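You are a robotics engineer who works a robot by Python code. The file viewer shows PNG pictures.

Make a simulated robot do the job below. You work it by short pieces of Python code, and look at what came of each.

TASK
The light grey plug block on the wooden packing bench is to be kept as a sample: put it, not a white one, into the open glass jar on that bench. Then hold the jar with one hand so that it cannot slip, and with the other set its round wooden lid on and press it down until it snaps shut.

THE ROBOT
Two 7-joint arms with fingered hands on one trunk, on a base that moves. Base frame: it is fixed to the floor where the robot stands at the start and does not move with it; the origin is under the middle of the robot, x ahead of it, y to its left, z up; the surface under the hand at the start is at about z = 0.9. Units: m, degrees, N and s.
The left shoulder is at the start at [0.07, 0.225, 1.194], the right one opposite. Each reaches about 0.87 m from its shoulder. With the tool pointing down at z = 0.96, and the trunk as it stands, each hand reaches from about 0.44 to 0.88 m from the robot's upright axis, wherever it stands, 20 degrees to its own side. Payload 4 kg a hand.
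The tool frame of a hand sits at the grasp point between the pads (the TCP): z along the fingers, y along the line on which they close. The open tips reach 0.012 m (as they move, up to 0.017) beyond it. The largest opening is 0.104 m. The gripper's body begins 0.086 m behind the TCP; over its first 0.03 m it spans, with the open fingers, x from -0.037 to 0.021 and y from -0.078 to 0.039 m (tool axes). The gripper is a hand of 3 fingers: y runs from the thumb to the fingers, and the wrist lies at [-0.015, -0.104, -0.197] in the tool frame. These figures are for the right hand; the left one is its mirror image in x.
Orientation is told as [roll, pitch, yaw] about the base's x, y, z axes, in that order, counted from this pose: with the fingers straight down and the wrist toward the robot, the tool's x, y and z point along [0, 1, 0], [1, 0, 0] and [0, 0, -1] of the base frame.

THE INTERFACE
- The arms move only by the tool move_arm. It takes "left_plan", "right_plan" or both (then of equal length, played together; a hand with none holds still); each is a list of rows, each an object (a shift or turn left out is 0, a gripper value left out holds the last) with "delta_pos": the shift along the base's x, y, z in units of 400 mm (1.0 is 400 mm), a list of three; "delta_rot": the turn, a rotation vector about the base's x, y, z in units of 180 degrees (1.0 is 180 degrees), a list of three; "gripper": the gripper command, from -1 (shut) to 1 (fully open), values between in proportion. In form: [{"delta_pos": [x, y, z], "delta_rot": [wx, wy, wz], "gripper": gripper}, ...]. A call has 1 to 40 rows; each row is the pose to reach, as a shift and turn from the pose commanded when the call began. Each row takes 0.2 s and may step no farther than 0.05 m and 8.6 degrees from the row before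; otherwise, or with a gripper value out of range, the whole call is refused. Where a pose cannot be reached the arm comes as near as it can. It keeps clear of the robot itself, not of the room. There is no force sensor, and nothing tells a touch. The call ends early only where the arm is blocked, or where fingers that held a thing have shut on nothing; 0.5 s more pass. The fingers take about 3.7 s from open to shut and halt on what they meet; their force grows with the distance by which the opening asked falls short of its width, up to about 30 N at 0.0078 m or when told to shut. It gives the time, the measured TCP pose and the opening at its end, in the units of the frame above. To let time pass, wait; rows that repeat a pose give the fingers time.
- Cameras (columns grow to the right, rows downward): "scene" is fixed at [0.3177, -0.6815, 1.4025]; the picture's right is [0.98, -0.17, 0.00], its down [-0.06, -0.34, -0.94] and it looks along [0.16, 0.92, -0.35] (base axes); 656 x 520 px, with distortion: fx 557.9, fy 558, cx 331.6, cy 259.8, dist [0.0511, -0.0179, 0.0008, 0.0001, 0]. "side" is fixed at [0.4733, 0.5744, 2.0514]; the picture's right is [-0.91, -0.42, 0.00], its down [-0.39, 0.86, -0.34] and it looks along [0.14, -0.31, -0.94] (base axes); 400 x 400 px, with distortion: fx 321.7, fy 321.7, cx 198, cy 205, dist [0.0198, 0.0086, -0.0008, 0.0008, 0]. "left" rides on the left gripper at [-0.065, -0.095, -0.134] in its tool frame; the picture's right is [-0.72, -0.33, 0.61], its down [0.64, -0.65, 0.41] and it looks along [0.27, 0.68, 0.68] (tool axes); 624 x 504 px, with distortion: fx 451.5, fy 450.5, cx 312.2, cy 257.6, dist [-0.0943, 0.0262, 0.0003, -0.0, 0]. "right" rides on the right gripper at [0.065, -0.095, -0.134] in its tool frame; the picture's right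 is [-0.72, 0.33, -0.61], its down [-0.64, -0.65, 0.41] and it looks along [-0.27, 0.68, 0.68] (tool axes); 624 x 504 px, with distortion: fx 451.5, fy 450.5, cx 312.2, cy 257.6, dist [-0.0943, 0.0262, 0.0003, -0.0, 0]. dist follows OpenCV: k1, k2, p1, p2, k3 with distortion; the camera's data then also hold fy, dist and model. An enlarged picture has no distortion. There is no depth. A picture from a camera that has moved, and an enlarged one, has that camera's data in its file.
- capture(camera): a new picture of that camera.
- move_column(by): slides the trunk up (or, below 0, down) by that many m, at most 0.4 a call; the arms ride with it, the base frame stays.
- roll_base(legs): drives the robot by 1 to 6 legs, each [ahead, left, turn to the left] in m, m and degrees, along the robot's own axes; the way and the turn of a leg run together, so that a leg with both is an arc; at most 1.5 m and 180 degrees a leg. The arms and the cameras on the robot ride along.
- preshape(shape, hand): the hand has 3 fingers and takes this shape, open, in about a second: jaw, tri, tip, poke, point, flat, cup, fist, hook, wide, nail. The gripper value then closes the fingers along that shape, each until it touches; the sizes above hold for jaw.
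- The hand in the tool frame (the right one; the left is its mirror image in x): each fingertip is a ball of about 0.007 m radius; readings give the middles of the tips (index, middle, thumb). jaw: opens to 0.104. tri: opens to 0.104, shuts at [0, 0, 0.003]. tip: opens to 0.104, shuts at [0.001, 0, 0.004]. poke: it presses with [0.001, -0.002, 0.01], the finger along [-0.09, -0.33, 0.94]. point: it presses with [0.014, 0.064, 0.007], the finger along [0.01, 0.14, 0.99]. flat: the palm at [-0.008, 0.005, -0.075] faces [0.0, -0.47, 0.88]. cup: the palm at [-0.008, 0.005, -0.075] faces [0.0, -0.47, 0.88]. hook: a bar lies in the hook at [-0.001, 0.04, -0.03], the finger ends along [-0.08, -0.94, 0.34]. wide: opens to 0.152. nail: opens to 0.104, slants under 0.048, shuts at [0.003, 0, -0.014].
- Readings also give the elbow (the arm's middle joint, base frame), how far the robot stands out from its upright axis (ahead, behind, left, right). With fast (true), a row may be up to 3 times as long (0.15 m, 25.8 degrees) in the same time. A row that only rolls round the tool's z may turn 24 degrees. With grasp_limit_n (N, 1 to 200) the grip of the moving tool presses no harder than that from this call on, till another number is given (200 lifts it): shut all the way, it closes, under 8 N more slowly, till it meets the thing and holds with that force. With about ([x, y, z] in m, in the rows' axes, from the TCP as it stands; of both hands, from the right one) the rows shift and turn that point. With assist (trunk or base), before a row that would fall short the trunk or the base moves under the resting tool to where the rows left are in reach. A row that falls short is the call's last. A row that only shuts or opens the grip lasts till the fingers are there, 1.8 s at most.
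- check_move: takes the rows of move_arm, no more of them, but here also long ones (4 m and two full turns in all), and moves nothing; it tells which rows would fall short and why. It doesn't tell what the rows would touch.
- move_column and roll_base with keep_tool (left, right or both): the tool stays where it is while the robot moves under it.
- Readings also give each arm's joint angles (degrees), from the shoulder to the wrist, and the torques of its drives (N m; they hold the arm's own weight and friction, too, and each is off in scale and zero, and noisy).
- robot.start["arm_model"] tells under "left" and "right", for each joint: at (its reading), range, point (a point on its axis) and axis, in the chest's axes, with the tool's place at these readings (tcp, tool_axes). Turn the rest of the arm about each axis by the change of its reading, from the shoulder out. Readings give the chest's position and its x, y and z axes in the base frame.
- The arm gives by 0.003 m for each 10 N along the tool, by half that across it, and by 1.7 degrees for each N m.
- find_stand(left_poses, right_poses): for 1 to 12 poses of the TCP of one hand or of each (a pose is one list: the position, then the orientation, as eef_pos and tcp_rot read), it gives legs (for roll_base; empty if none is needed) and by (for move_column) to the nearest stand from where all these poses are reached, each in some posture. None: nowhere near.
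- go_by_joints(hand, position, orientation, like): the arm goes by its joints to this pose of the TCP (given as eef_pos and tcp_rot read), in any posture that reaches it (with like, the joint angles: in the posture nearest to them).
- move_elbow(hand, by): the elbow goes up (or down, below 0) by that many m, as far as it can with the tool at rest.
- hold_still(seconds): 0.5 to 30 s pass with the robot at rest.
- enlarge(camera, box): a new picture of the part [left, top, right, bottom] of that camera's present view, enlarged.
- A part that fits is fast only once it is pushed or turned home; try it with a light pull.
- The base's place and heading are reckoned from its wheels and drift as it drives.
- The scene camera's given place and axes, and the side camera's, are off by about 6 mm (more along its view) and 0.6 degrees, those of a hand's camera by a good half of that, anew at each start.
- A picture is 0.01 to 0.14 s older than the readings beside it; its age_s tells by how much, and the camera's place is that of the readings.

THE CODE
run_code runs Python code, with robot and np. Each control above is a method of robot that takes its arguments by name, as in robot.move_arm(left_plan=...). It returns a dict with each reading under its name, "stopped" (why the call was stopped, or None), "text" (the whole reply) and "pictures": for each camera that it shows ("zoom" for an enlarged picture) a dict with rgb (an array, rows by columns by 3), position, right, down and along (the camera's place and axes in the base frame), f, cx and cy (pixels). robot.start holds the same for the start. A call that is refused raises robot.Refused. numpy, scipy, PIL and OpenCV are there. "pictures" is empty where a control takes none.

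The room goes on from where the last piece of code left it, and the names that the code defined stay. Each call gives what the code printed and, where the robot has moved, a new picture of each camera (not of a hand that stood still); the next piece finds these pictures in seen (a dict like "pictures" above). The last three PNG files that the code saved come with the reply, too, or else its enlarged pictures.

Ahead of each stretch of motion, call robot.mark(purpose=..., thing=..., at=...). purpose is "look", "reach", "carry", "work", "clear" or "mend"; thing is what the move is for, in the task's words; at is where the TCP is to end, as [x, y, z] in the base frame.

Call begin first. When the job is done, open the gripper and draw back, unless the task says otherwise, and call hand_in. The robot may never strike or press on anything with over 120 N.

Request:
begin()

```text
The code runs in /workdir/runs/start0.
t: 0.0
left_eef_pos: [0.3652, 0.4131, 1.2339]
left_tcp_rot: [0.1, 0.1, -0.1]
left_finger_gap: 0.1034
left_shape: jaw
left_fingertips: [[-0.0062, 0.0582, 0.0032], [0.0111, 0.0591, 0.0043], [-0.0001, -0.0594, 0.0017]]
left_joint angles: [-0.9, 85.1, 54.4, 121.5, 95.4, -105.9, 28.5]
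left_joint torques: [4.23, 14.41, 3.61, -1.3, -0.25, 0.49, 0.04]
left_elbow: [0.0851, 0.5452, 1.1927]
right_eef_pos: [0.6096, 0.1131, 1.3635]
right_tcp_rot: [-0.2, 0.0, -0.1]
right_finger_gap: 0.1038
right_shape: jaw
right_fingertips: [[0.0051, 0.0585, 0.003], [-0.0107, 0.0591, 0.0033], [0.0, -0.0586, 0.0027]]
right_joint angles: [126.6, 18.2, -67.9, 42.5, -97.2, 94.5, -128.7]
right_joint torques: [15.46, 8.01, 3.95, -2.65, -0.57, -0.2, 0.15]
right_elbow: [0.3393, -0.1319, 1.4098]
trunk travel left (down, up): [-0.609, 0.331]
robot x, y, heading: [0.0005, -0.0015, -0.1]
stands out: [0.686, 0.305, 0.616, 0.314]
chest position: [0.0025, 0.0025, 1.1933]
chest axes: [[1.0, 0.0, -0.0021], [0.0, 1.0, -0.0024], [0.0021, 0.0024, 1.0]]
at 0 s; pictures: scene, right, left, side
```

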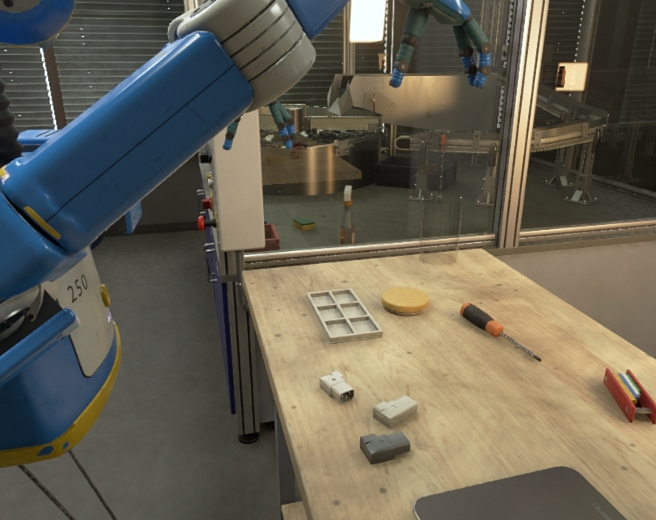

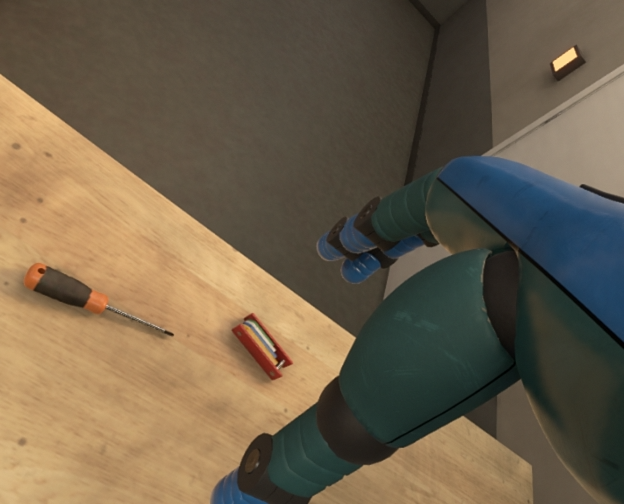

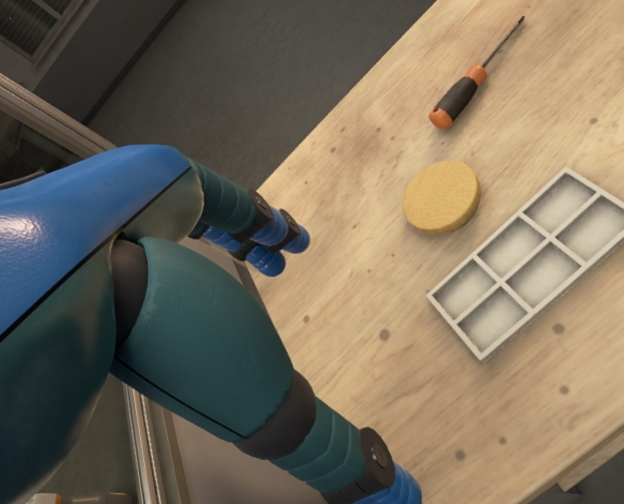

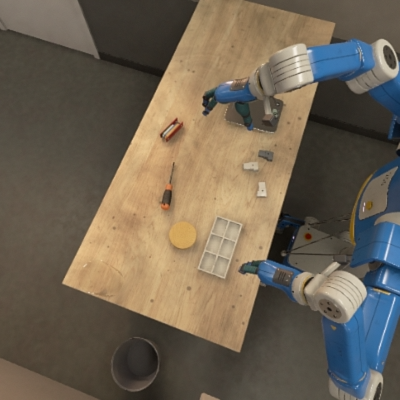

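```python
from PIL import Image
print(robot.start.keys())
print(robot.start['arm_model'])
def zoom(cam, box, name):
    r = robot.enlarge(camera=cam, box=box)
    p = r['pictures']['zoom']
    Image.fromarray(p['rgb']).save(name)
    print(name, p['rgb'].shape, {k:v for k,v in p.items() if k!='rgb'})
    return p
z1 = zoom('scene',[300,355,430,475],'z1.png')
z2 = zoom('scene',[370,170,510,330],'z2.png')
z3 = zoom('side',[60,230,160,330],'z3.png')
for k,p in robot.start['pictures'].items(): print(k,{a:b for a,b in p.items() if a!='rgb'})
```

```text
dict_keys(['stopped', 'text', 't', 'left_eef_pos', 'left_tcp_rot', 'left_finger_gap', 'left_shape', 'left_fingertips', 'left_joint angles', 'left_joint torques', 'left_elbow', 'right_eef_pos', 'right_tcp_rot', 'right_finger_gap', 'right_shape', 'right_fingertips', 'right_joint angles', 'right_joint torques', 'right_elbow', 'trunk travel left (down, up)', 'robot x, y, heading', 'stands out', 'chest position', 'chest axes', 'pictures', 'arm_model'])
{'left': {'at': [-0.88, 85.14, 54.36, 121.49, 95.43, -105.89, 28.46], 'range': [[-66.0, 170.0], [-23.0, 147.0], [-147.0, 147.0], [2.0, 144.0], [-164.0, 164.0], [-115.0, 115.0], [-172.0, 172.0]], 'point': [[0.0675, 0.1521, 0.0014], [0.0672, 0.2221, 0.0016], [0.0667, 0.3178, -0.0063], [0.0832, 0.5431, -0.0007], [0.1444, 0.5224, 0.0842], [0.255, 0.4221, 0.2425], [0.2882, 0.4223, 0.1987]], 'axis': [[0.0006, -0.9546, -0.2978], [0.9999, 0.0046, -0.0127], [0.0056, -0.9966, 0.0823], [0.8055, -0.0442, -0.591], [-0.5083, 0.4612, -0.7273], [-0.3797, -0.878, -0.2915], [-0.6043, -0.0032, 0.7968]], 'slides': [False, False, False, False, False, False, False], 'tcp': [0.36, 0.4078, 0.0455], 'tool_axes': [[0.0, 1.0, 0.004], [1.0, 0.0, 0.0031], [0.0031, 0.004, -1.0]]}, 'right': {'at': [126.58, 18.22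, -67.92, 42.47, -97.16, 94.54, -128.73], 'range': [[-66.0, 170.0], [-23.0, 147.0], [-147.0, 147.0], [2.0, 144.0], [-164.0, 164.0], [-115.0, 115.0], [-172.0, 172.0]], 'point': [[0.0675, -0.1579, 0.0006], [0.0841, -0.2182, 0.0321], [0.161, -0.2031, 0.0874], [0.3343, -0.1385, 0.2174], [0.4012, -0.0775, 0.2738], [0.4989, 0.0913, 0.3702], [0.5322, 0.0915, 0.3264]], 'axis': [[-0.0006, -0.9561, 0.2932], [0.5975, -0.2354, -0.7665], [0.8017, 0.1574, 0.5766], [-0.5594, -0.1424, 0.8166], [0.4491, 0.7759, 0.4429], [-0.6215, 0.6275, -0.4691], [0.6044, 0.003, -0.7967]], 'slides': [False, False, False, False, False, False, False], 'tcp': [0.604, 0.1072, 0.1733], 'tool_axes': [[0.0001, 1.0, 0.0038], [1.0, -0.0001, 0.0032], [0.0032, 0.0038, -1.0]]}}
z1.png (521, 656, 3) {'position': array([ 0.3177, -0.6815,  1.4025]), 'right': array([ 0.985 , -0.1726,  0.    ]), 'down': array([-0.0595, -0.3399, -0.9386]), 'along': array([ 0.162 ,  0.9245, -0.3451]), 'f': 2450.6, 'cx': 181.8, 'cy': -416.7, 'age_s': 0.076}
z2.png (521, 656, 3) {'position': array([ 0.3177, -0.6815,  1.4025]), 'right': array([ 0.985 , -0.1726,  0.    ]), 'down': array([-0.0595, -0.3399, -0.9386]), 'along': array([ 0.162 ,  0.9245, -0.3451]), 'f': 1818.5, 'cx': -23.9, 'cy': 292.3, 'age_s': 0.076}
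z3.png (400, 400, 3) {'position': array([0.4733, 0.5744, 2.0514]), 'right': array([-0.9093, -0.4161,  0.    ]), 'down': array([-0.3919,  0.8565, -0.3359]), 'along': array([ 0.1398, -0.3054, -0.9419]), 'f': 1290.5, 'cx': 552.0, 'cy': -100.3, 'age_s': 0.092}
scene {'position': array([ 0.3177, -0.6815,  1.4025]), 'right': array([ 0.985 , -0.1726,  0.    ]), 'down': array([-0.0595, -0.3399, -0.9386]), 'along': array([ 0.162 ,  0.9245, -0.3451]), 'f': 557.9, 'cx': 331.6, 'cy': 259.8, 'fy': 558.0, 'dist': array([ 0.0511, -0.0179,  0.0008,  0.0001,  0.    ]), 'model': 'radial', 'age_s': 0.076}
right {'position': array([0.5147, 0.1801, 1.4963]), 'right': array([ 0.326 , -0.7191,  0.6137]), 'down': array([-0.6535, -0.6405, -0.4034]), 'along': array([ 0.6831, -0.2694, -0.6787]), 'f': 451.5, 'cx': 312.2, 'cy': 257.6, 'fy': 450.5, 'dist': array([-0.0943,  0.0262,  0.0003, -0.    ,  0.    ]), 'model': 'radial', 'age_s': 0.065}
left {'position': array([0.2689, 0.3485, 1.3677]), 'right': array([-0.3253, -0.7193, -0.6138]), 'down': array([-0.6528,  0.6405, -0.4046]), 'along': array([ 0.6842,  0.269 , -0.6779]), 'f': 451.5, 'cx': 312.2, 'cy': 257.6, 'fy': 450.5, 'dist': array([-0.0943,  0.0262,  0.0003, -0.    ,  0.    ]), 'model': 'radial', 'age_s': 0.085}
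side {'position': array([0.4733, 0.5744, 2.0514]), 'right': array([-0.9093, -0.4161,  0.    ]), 'down': array([-0.3919,  0.8565, -0.3359]), 'along': array([ 0.1398, -0.3054, -0.9419]), 'f': 321.7, 'cx': 198.0, 'cy': 205.0, 'fy': 321.7, 'dist': array([ 0.0198,  0.0086, -0.0008,  0.0008,  0.    ]), 'model': 'radial', 'age_s': 0.092}
at 0 s; pictures: z1.png, z2.png, z3.png
```

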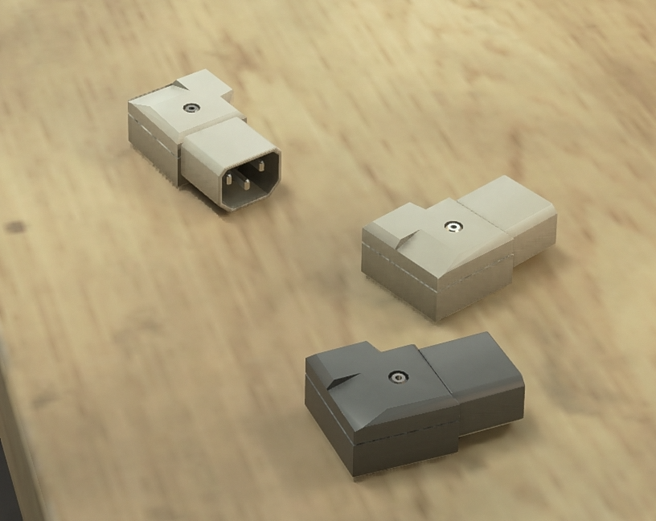

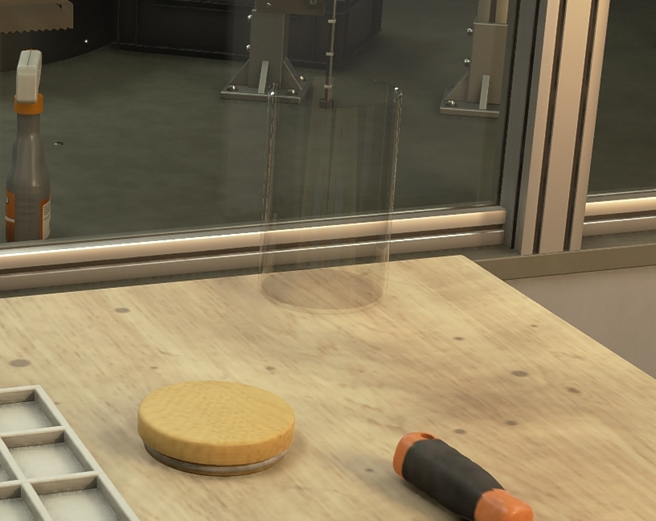

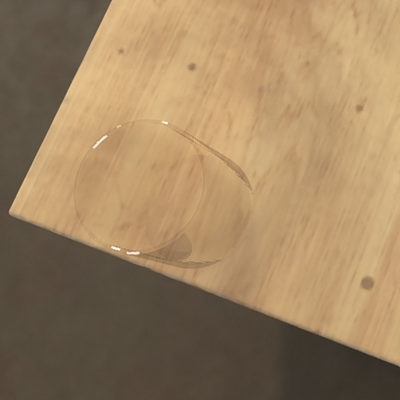

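```python
z4 = zoom('side',[225,140,290,205],'z4.png')
z5 = zoom('side',[160,0,360,200],'z5.png')
for nm,(x,y) in dict(a=(230,140),b=(500,205),b2=(440,255),c=(470,365),c2=(390,400)).items():
    print(nm, z1['rgb'][y-4:y+5,x-4:x+5].mean((0,1)))
z6=zoom('scene',[240,240,656,520],'z6.png')
```

```text
z4.png (400, 400, 3) {'position': array([0.4733, 0.5744, 2.0514]), 'right': array([-0.9093, -0.4161,  0.    ]), 'down': array([-0.3919,  0.8565, -0.3359]), 'along': array([ 0.1398, -0.3054, -0.9419]), 'f': 1981.5, 'cx': -165.8, 'cy': 399.9, 'age_s': 0.092}
z5.png (400, 400, 3) {'position': array([0.4733, 0.5744, 2.0514]), 'right': array([-0.9093, -0.4161,  0.    ]), 'down': array([-0.3919,  0.8565, -0.3359]), 'along': array([ 0.1398, -0.3054, -0.9419]), 'f': 646.9, 'cx': 76.3, 'cy': 408.8, 'age_s': 0.092}
a [210.14814815 209.72839506 189.62962963]
b [201.82716049 199.92592593 177.41975309]
b2 [188.07407407 185.81481481 162.43209877]
c [111.75308642 113.41975309 106.22222222]
c2 [105.75308642 108.08641975 100.95061728]
z6.png (521, 656, 3) {'position': array([ 0.3177, -0.6815,  1.4025]), 'right': array([ 0.985 , -0.1726,  0.    ]), 'down': array([-0.0595, -0.3399, -0.9386]), 'along': array([ 0.162 ,  0.9245, -0.3451]), 'f': 890.4, 'cx': 145.9, 'cy': 104.5, 'age_s': 0.076}
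at 0 s; pictures: z4.png, z5.png, z6.png
```

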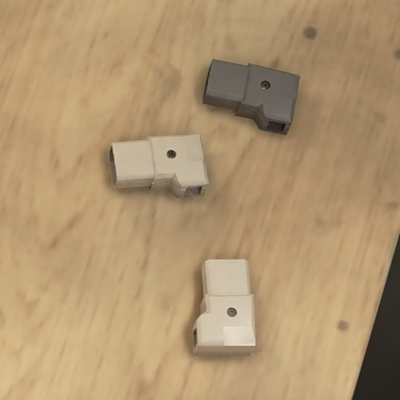

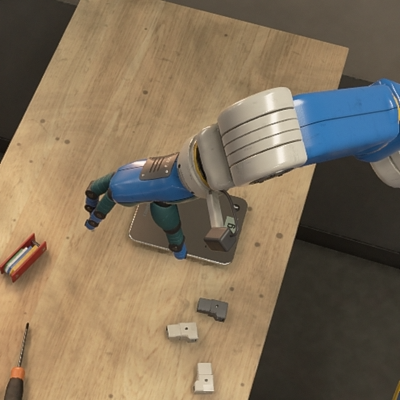

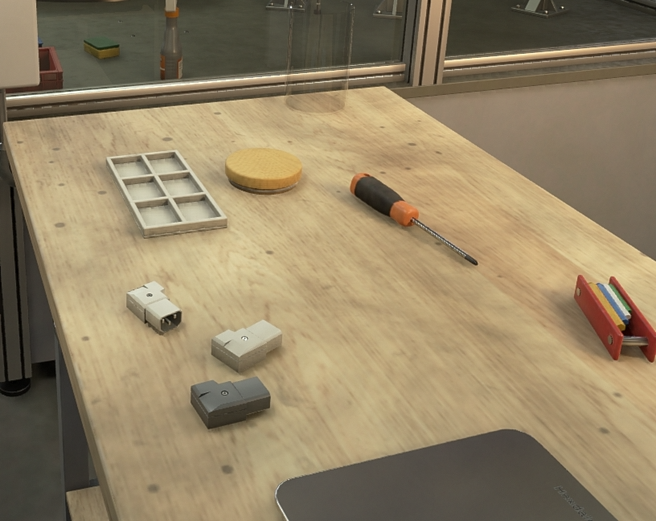

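```python
import cv2
def ray(p,u,v):
    f=p['f']; fy=p.get('fy',f)
    if 'dist' in p and p['dist'] is not None:
        K=np.array([[f,0,p['cx']],[0,fy,p['cy']],[0,0,1.]])
        x,y=cv2.undistortPoints(np.array([[[u,v]]],float),K,np.array(p['dist'],float))[0,0]
    else:
        x,y=(u-p['cx'])/f,(v-p['cy'])/fy
    d=np.array(p['along'])+x*np.array(p['right'])+y*np.array(p['down'])
    return np.array(p['position'],float),d/np.linalg.norm(d)
def onz(p,u,v,z):
    o,d=ray(p,u,v); return o+d*(z-o[2])/d[2]
def tri(*obs):
    A=np.zeros((3,3));b=np.zeros(3);rs=[]
    for p,u,v in obs:
        o,d=ray(p,u,v);M=np.eye(3)-np.outer(d,d);A+=M;b+=M@o;rs.append((o,M))
    X=np.linalg.solve(A,b)
    return X,[round(float(np.linalg.norm(M@(X-o))),4) for o,M in rs]
def proj(p,X):
    X=np.atleast_2d(X)-np.array(p['position'])
    c=np.stack([X@p['right'],X@p['down'],X@p['along']],1)
    x=c[:,0]/c[:,2];y=c[:,1]/c[:,2]
    if 'dist' in p:
        k1,k2,p1,p2,k3=p['dist'];r2=x*x+y*y;s=1+k1*r2+k2*r2*r2+k3*r2**3
        x,y=x*s+2*p1*x*y+p2*(r2+2*x*x),y*s+p1*(r2+2*y*y)+2*p2*x*y
    return np.stack([p['f']*x+p['cx'],p.get('fy',p['f'])*y+p['cy']],1)
np.set_printoptions(precision=4,suppress=True)
print('screws',tri((z1,191,107),(z4,232,312)),tri((z1,453,227),(z4,171,154)),tri((z1,398,377),(z4,265,85)))
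za=zoom('scene',[312,362,422,432],'za.png')
im=Image.fromarray(z1['rgb']).crop((110,50,580,340)).resize((1410,870),Image.LANCZOS);im.save('zb.png')
Image.fromarray(z4['rgb']).resize((1000,1000),Image.LANCZOS).save('zc.png')
```

```text
screws (array([0.4465, 0.057 , 0.9293]), [0.0039, 0.0039]) (array([ 0.5188, -0.0281,  0.9288]), [0.0033, 0.0033]) (array([ 0.482 , -0.0984,  0.929 ]), [0.0032, 0.0032])
za.png (521, 656, 3) {'position': array([ 0.3177, -0.6815,  1.4025]), 'right': array([ 0.985 , -0.1726,  0.    ]), 'down': array([-0.0595, -0.3399, -0.9386]), 'along': array([ 0.162 ,  0.9245, -0.3451]), 'f': 3337.5, 'cx': 117.0, 'cy': -556.5, 'age_s': 0.076}
at 0 s; pictures: za.png, zb.png, zc.png
```

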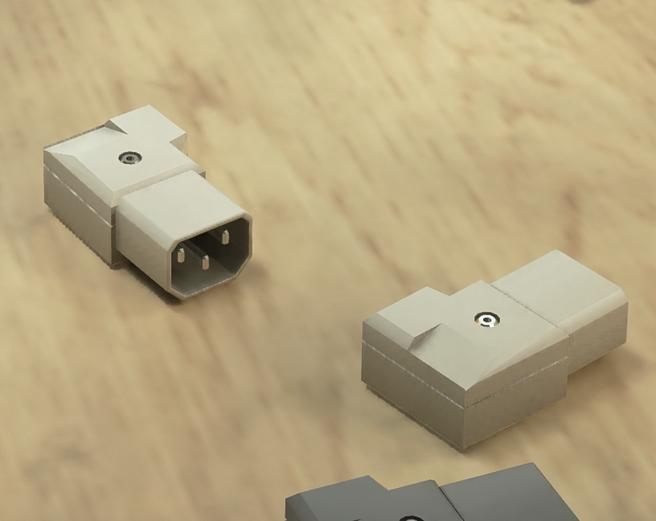

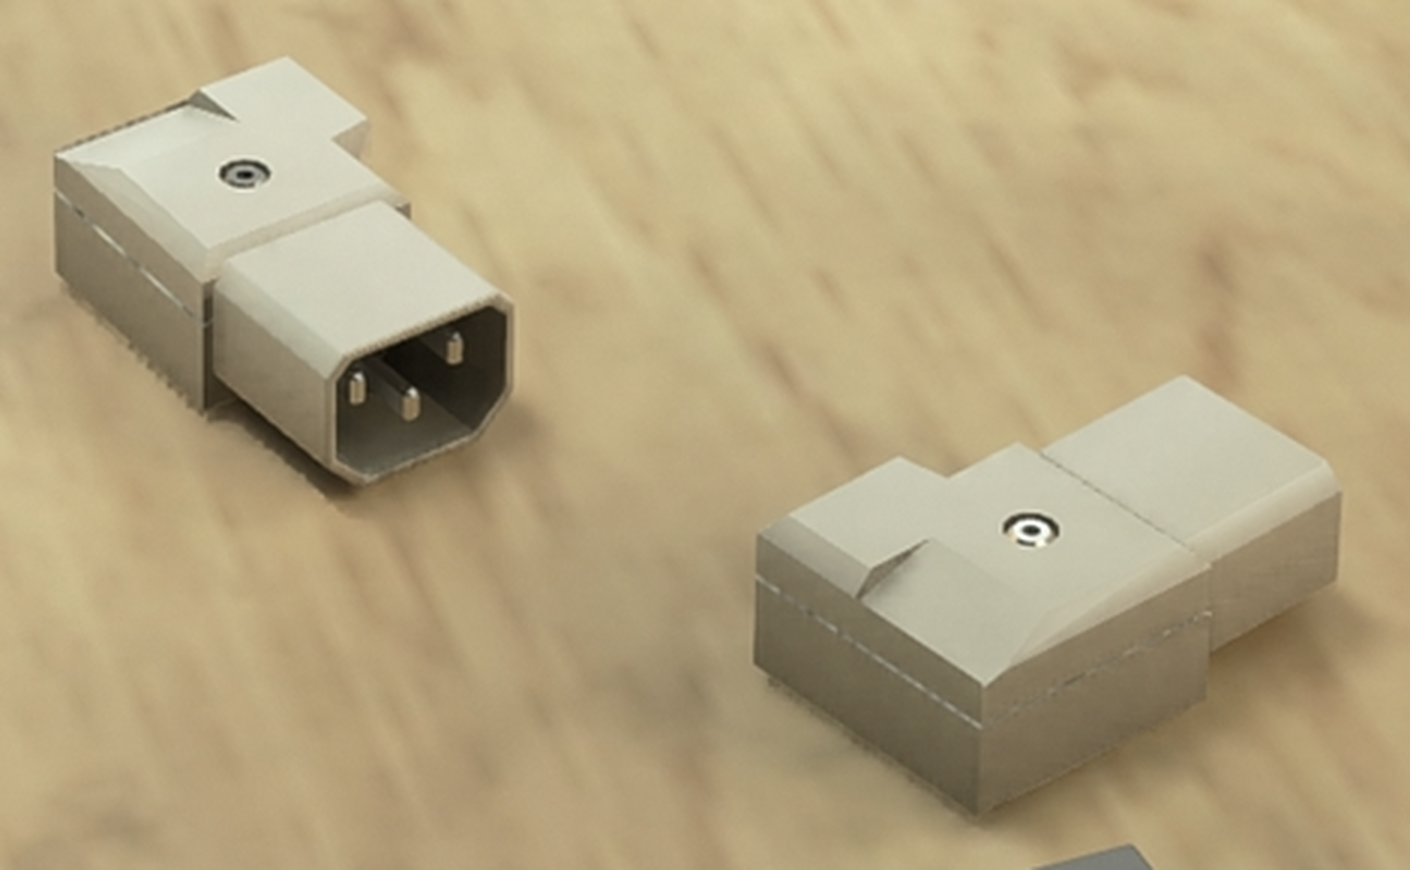

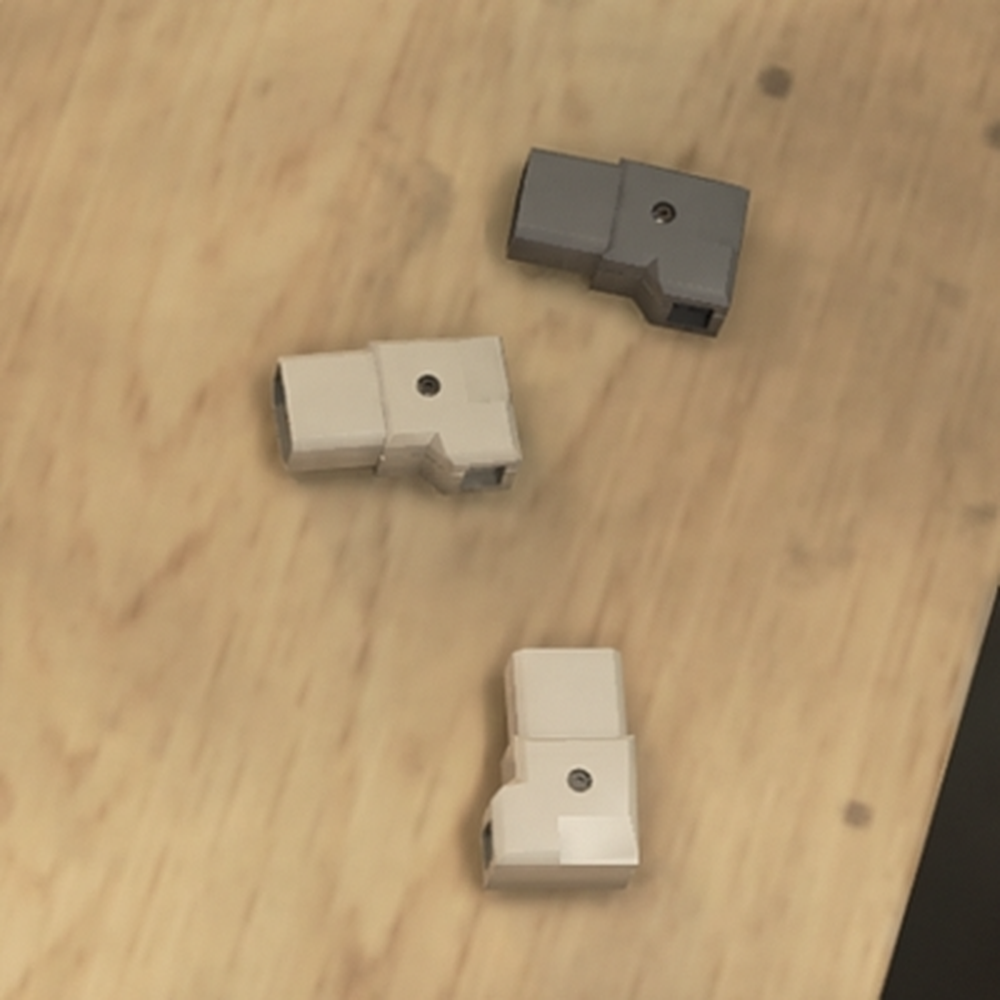

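```python
def m(p,x,y,r=4): return p['rgb'][y-r:y+r+1,x-r:x+r+1].mean((0,1))
print('side faces',m(za,75,215),m(za,410,395))
print('side cam tops',m(z4,226,275),m(z4,132,160),m(z4,228,78))
print('wood',m(z4,165,300,20),m(z4,290,290,20),m(z4,75,165,20),m(z4,240,185,20),m(z4,170,70,20),m(z4,335,100,20))
zj1=zoom('scene',[390,185,495,275],'zj1.png')
zj2=zoom('side',[68,245,134,311],'zj2.png')
zl1=zoom('scene',[365,270,447,335],'zl1.png')
```

```text
side faces [128.5556 117.      91.7284] [107.0617  97.6914  74.7407]
side cam tops [206.9259 193.2099 169.4321] [197.3951 182.5062 156.4198] [104.1975  98.716   90.1481]
wood [195.5848 166.2469 122.6734] [195.1089 164.3064 121.4914] [189.091  156.9887 114.5312] [171.3879 141.5289 104.5045] [177.4955 148.2278 109.232 ] [163.8989 134.9875 100.3754]
zj1.png (521, 656, 3) {'position': array([ 0.3177, -0.6815,  1.4025]), 'right': array([ 0.985 , -0.1726,  0.    ]), 'down': array([-0.0595, -0.3399, -0.9386]), 'along': array([ 0.162 ,  0.9245, -0.3451]), 'f': 3231.6, 'cx': -312.2, 'cy': 432.7, 'age_s': 0.076}
zj2.png (400, 400, 3) {'position': array([0.4733, 0.5744, 2.0514]), 'right': array([-0.9093, -0.4161,  0.    ]), 'down': array([-0.3919,  0.8565, -0.3359]), 'along': array([ 0.1398, -0.3054, -0.9419]), 'f': 1954.3, 'cx': 787.9, 'cy': -242.9, 'age_s': 0.092}
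zl1.png (521, 656, 3) {'position': array([ 0.3177, -0.6815,  1.4025]), 'right': array([ 0.985 , -0.1726,  0.    ]), 'down': array([-0.0595, -0.3399, -0.9386]), 'along': array([ 0.162 ,  0.9245, -0.3451]), 'f': 4474.0, 'cx': -267.4, 'cy': -81.2, 'age_s': 0.076}
at 0 s; pictures: zj1.png, zj2.png, zl1.png
```

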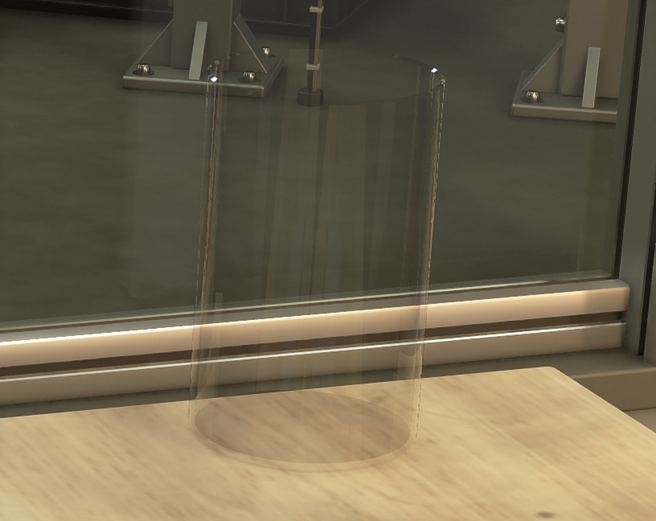

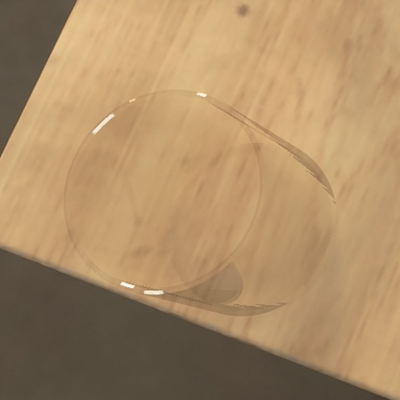

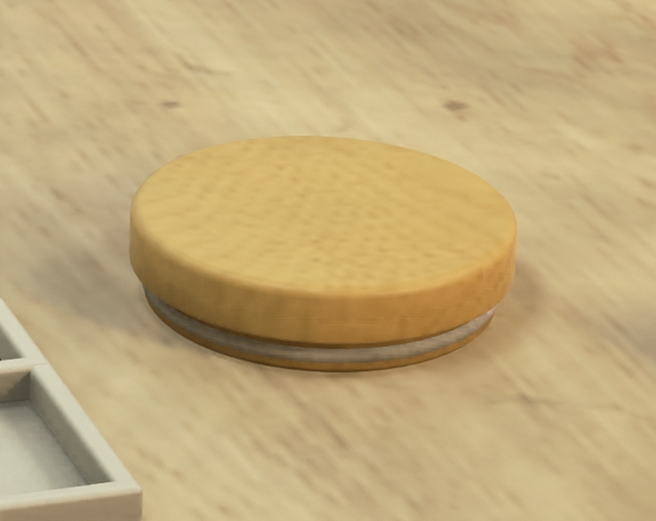

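```python
zl2=zoom('side',[150,203,216,269],'zl2.png')
zl3=zoom('left',[385,150,500,245],'zl3.png')
zg1=zoom('scene',[345,415,425,478],'zg1.png')
```

```text
zl2.png (400, 400, 3) {'position': array([0.4733, 0.5744, 2.0514]), 'right': array([-0.9093, -0.4161,  0.    ]), 'down': array([-0.3919,  0.8565, -0.3359]), 'along': array([ 0.1398, -0.3054, -0.9419]), 'f': 1951.9, 'cx': 290.9, 'cy': 11.9, 'age_s': 0.092}
zl3.png (503, 624, 3) {'position': array([0.2689, 0.3485, 1.3677]), 'right': array([-0.3253, -0.7193, -0.6138]), 'down': array([-0.6528,  0.6405, -0.4046]), 'along': array([ 0.6842,  0.269 , -0.6779]), 'f': 2327.9, 'cx': -370.9, 'cy': 568.3, 'age_s': 0.085}
zg1.png (521, 656, 3) {'position': array([ 0.3177, -0.6815,  1.4025]), 'right': array([ 0.985 , -0.1726,  0.    ]), 'down': array([-0.0595, -0.3399, -0.9386]), 'along': array([ 0.162 ,  0.9245, -0.3451]), 'f': 4600.8, 'cx': -109.7, 'cy': -1267.7, 'age_s': 0.076}
at 0 s; pictures: zl2.png, zl3.png, zg1.png
```

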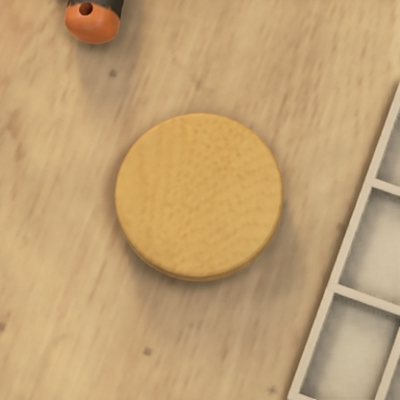

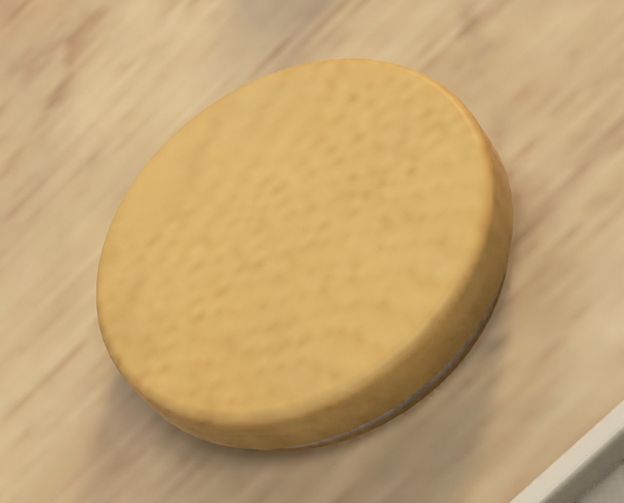

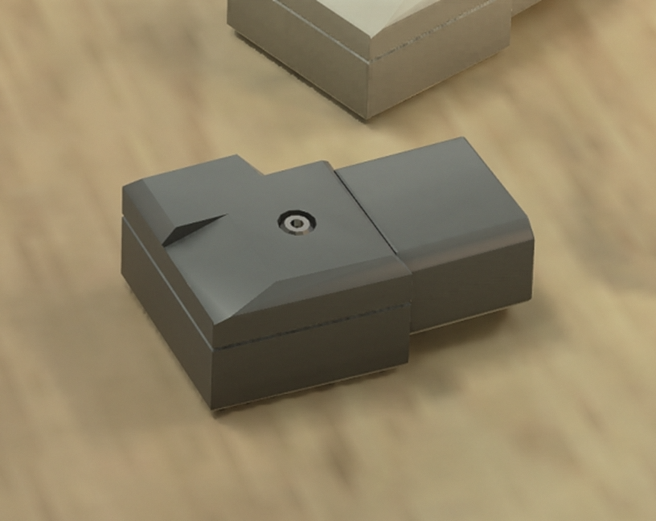

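```python
S=robot.start['pictures']
print('lid top centre',tri((zl1,324,213),(zl2,198.5,193),(zl3,293,240)))
print(tri((zl1,324,213),(zl3,293,240)),tri((zl2,198.5,193),(zl3,293,240)),tri((zl1,324,213),(zl2,198.5,193)))
print('jar top',tri((zj1,326,78),(zj2,162,192)),'jar bottom',tri((zj1,302,428),(zj2,248,230)))
print('corner far',tri((zj1,553,367),(z3,9,212)))
print('corner near',tri((S['scene'],242,271),(S['side'],240,351)))
print('knot',tri((z2,122,310),(S['side'],152,300),(S['left'],384,335)))
for uv in [(63,283),(240,351),(335,22),(199,0),(290,180)]:
    print(uv,onz(S['side'],*uv,0.903))
for uv in [(135,365),(205,394),(280,215),(275,250),(350,220),(345,265)]:
    print(uv,onz(S['side'],*uv,0.0),onz(S['side'],*uv,0.3),onz(S['side'],*uv,1.4))
for uv in [(248,441),(232,413)]:
    print(uv,onz(S['scene'],*uv,0.0))
zz=zoom('side',[200,130,400,400],'zz.png')
zy=zoom('scene',[150,0,400,460],'zy.png')
```

```text
lid top centre (array([0.6459, 0.3349, 0.9308]), [0.0052, 0.0043, 0.0017])
(array([0.6484, 0.3341, 0.9306]), [0.0031, 0.0031]) (array([0.6422, 0.3356, 0.9321]), [0.0016, 0.0016]) (array([0.6465, 0.3358, 0.9314]), [0.0046, 0.0046])
jar top (array([0.8105, 0.5909, 1.0693]), [0.005, 0.005]) jar bottom (array([0.8097, 0.5915, 0.911 ]), [0.0062, 0.0062])
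corner far (array([0.9577, 0.6587, 0.9074]), [0.0062, 0.0062])
corner near (array([0.3163, 0.6031, 0.9089]), [0.0053, 0.0053])
knot (array([0.6263, 0.5501, 0.8854]), [0.0394, 0.0372, 0.0662])
(63, 283) [0.9507 0.6592 0.903 ]
(240, 351) [0.3101 0.6036 0.903 ]
(335, 22) [ 0.4396 -0.8896  0.903 ]
(199, 0) [ 1.0779 -0.7571  0.903 ]
(290, 180) [ 0.3614 -0.0405  0.903 ]
(135, 365) [0.7013 0.9441 0.    ] [0.6679 0.8901 0.3   ] [0.5457 0.6918 1.4   ]
(205, 394) [0.2779 0.9092 0.    ] [0.3065 0.8602 0.3   ] [0.4113 0.6807 1.4   ]
(280, 215) [ 0.2499 -0.2541  0.    ] [ 0.2826 -0.133   0.3   ] [0.4024 0.3113 1.4   ]
(275, 250) [ 0.1991 -0.0172  0.    ] [0.2392 0.0694 0.3   ] [0.3862 0.3866 1.4   ]
(350, 220) [-0.1813 -0.4132  0.    ] [-0.0856 -0.2688  0.3   ] [0.2654 0.2608 1.4   ]
(345, 265) [-0.2333 -0.1107  0.    ] [-0.13   -0.0105  0.3   ] [0.2489 0.3569 1.4   ]
(248, 441) [0.3094 1.1384 0.    ]
(232, 413) [0.2498 1.33   0.    ]
zz.png (400, 400, 3) {'position': array([0.4733, 0.5744, 2.0514]), 'right': array([-0.9093, -0.4161,  0.    ]), 'down': array([-0.3919,  0.8565, -0.3359]), 'along': array([ 0.1398, -0.3054, -0.9419]), 'f': 479.1, 'cx': 95.5, 'cy': 111.4, 'age_s': 0.092}
zy.png (521, 656, 3) {'position': array([ 0.3177, -0.6815,  1.4025]), 'right': array([ 0.985 , -0.1726,  0.    ]), 'down': array([-0.0595, -0.3399, -0.9386]), 'along': array([ 0.162 ,  0.9245, -0.3451]), 'f': 637.4, 'cx': 375.3, 'cy': 293.9, 'age_s': 0.076}
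at 0 s; pictures: zz.png, zy.png
```

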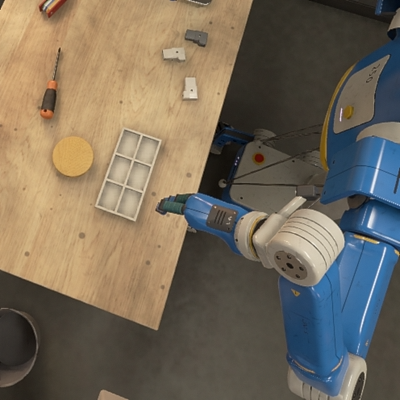

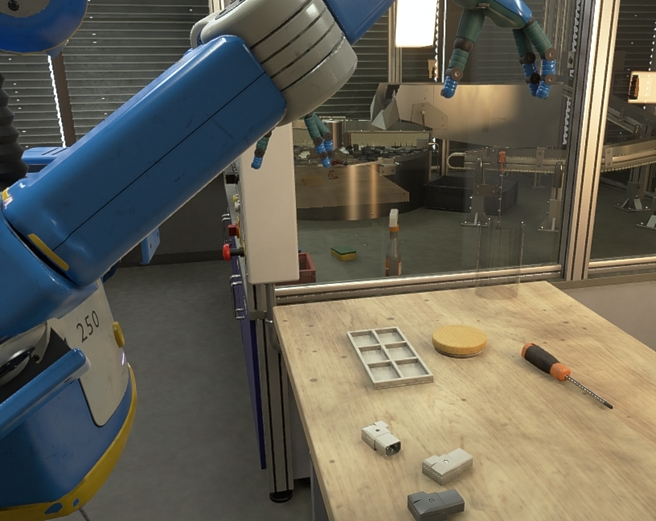

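```python
def zoomg(cam,box,name,g=0.6,s=2):
    p=robot.enlarge(camera=cam,box=box)['pictures']['zoom']
    a=(255*(p['rgb']/255.)**g).astype(np.uint8)
    Image.fromarray(a).resize((a.shape[1]*s,a.shape[0]*s),Image.LANCZOS).save(name);return p
zb1=zoomg('side',[255,185,385,315],'zb1.png')
zb2=zoomg('scene',[150,340,380,520],'zb2.png')
zb3=zoomg('side',[170,310,260,400],'zb3.png')
print(robot.check_move(right_plan=[{'delta_pos':[-0.3,-0.5,-1.0]}]))
```

```text
{'stopped': None, 'text': 'every row is in reach\nright fingertips at the last pose, as now bent (base frame): [[0.546, -0.082, 0.961], [0.547, -0.099, 0.96], [0.429, -0.088, 0.962]]', 'every row is in reach': '', 'right fingertips at the last pose, as now bent (base frame)': [[0.546, -0.082, 0.961], [0.547, -0.099, 0.96], [0.429, -0.088, 0.962]], 'pictures': {}}
at 0 s; pictures: scene, side, zb1.png, zb2.png, zb3.png
```

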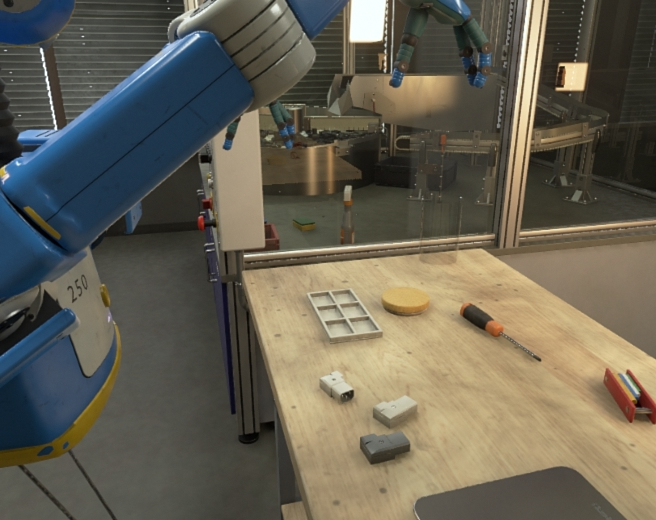

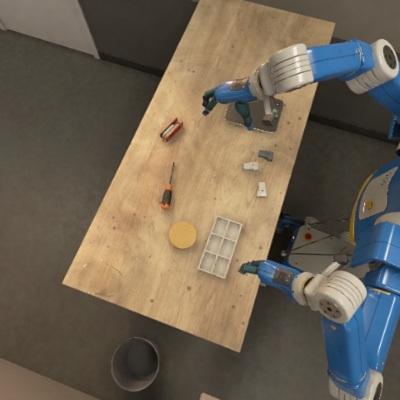

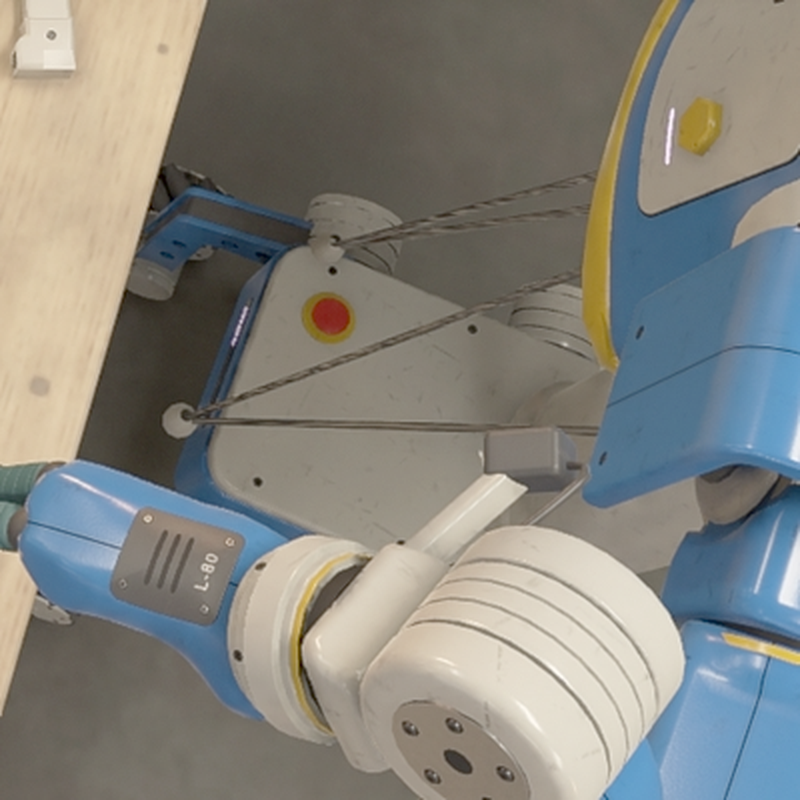

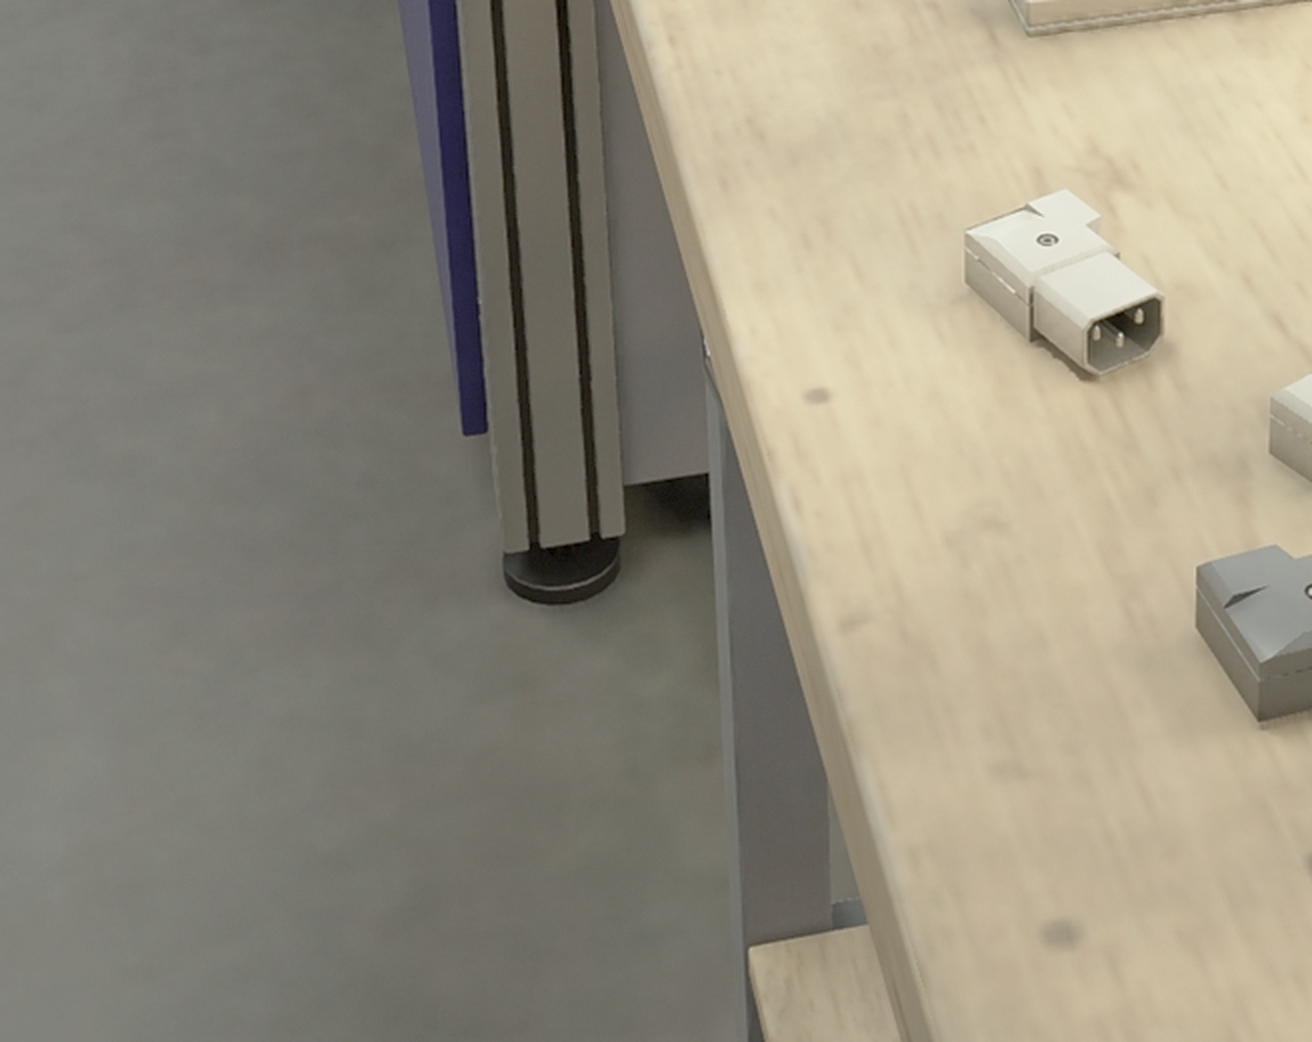

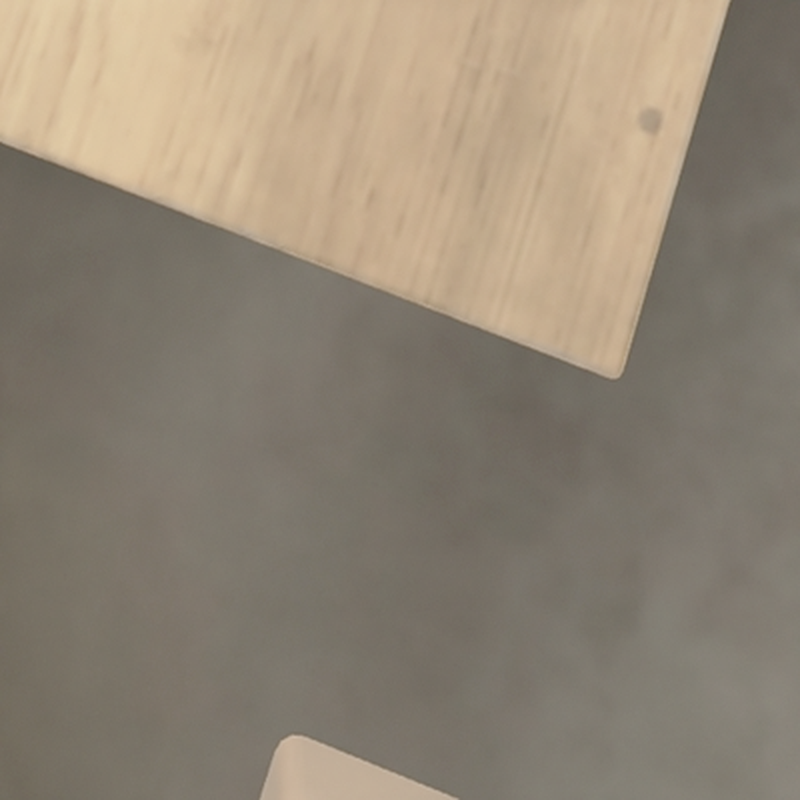

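```python
zh1=zoomg('scene',[370,0,510,110],'zh1.png',0.8)
zh2=zoomg('scene',[180,90,320,270],'zh2.png',0.8)
zh3=zoomg('side',[232,225,382,375],'zh3.png',0.8)
print(robot.find_stand(right_poses=[[0.81,0.59,1.075,0,0,25]])['text'])
print(robot.find_stand(left_poses=[[0.81,0.59,1.075,0,0,10]])['text'])
print(robot.find_stand(left_poses=[[0.81,0.59,1.075,0,0,10]],right_poses=[[0.81,0.59,1.0,90,0,-30]])['text'])
for uv in [(135,280),(165,165),(310,225),(180,420),(210,480),(280,265),(45,610)]:
    print(uv,[onz(zb1,uv[0]/2,uv[1]/2,z)[:2] for z in (0.05,0.2,0.35)])
```

```text
legs: [[0.15, 0.075, 0.0], [0.0, 0.0, 90.0]]
by: 0.0
legs: [[0.075, 0.225, 0.0], [0.0, 0.0, -15.0]]
by: 0.0
legs: [[0.15, 0.525, 0.0], [0.0, 0.0, -15.0]]
by: -0.1
(135, 280) [array([ 0.2417, -0.1253]), array([ 0.2591, -0.0728]), array([ 0.2764, -0.0204])]
(165, 165) [array([ 0.2559, -0.2576]), array([ 0.2722, -0.1952]), array([ 0.2885, -0.1329])]
(310, 225) [array([ 0.0948, -0.2582]), array([ 0.1232, -0.1958]), array([ 0.1515, -0.1334])]
(180, 420) [array([ 0.1499, -0.0057]), array([0.1741, 0.0378]), array([0.1983, 0.0813])]
(210, 480) [array([0.102 , 0.0394]), array([0.1299, 0.0795]), array([0.1577, 0.1196])]
(280, 265) [array([ 0.1096, -0.2035]), array([ 0.1368, -0.1452]), array([ 0.1641, -0.0869])]
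(45, 610) [array([0.2076, 0.2281]), array([0.2275, 0.2541]), array([0.2474, 0.28  ])]
at 0 s; pictures: scene, side, zh1.png, zh2.png, zh3.png
```

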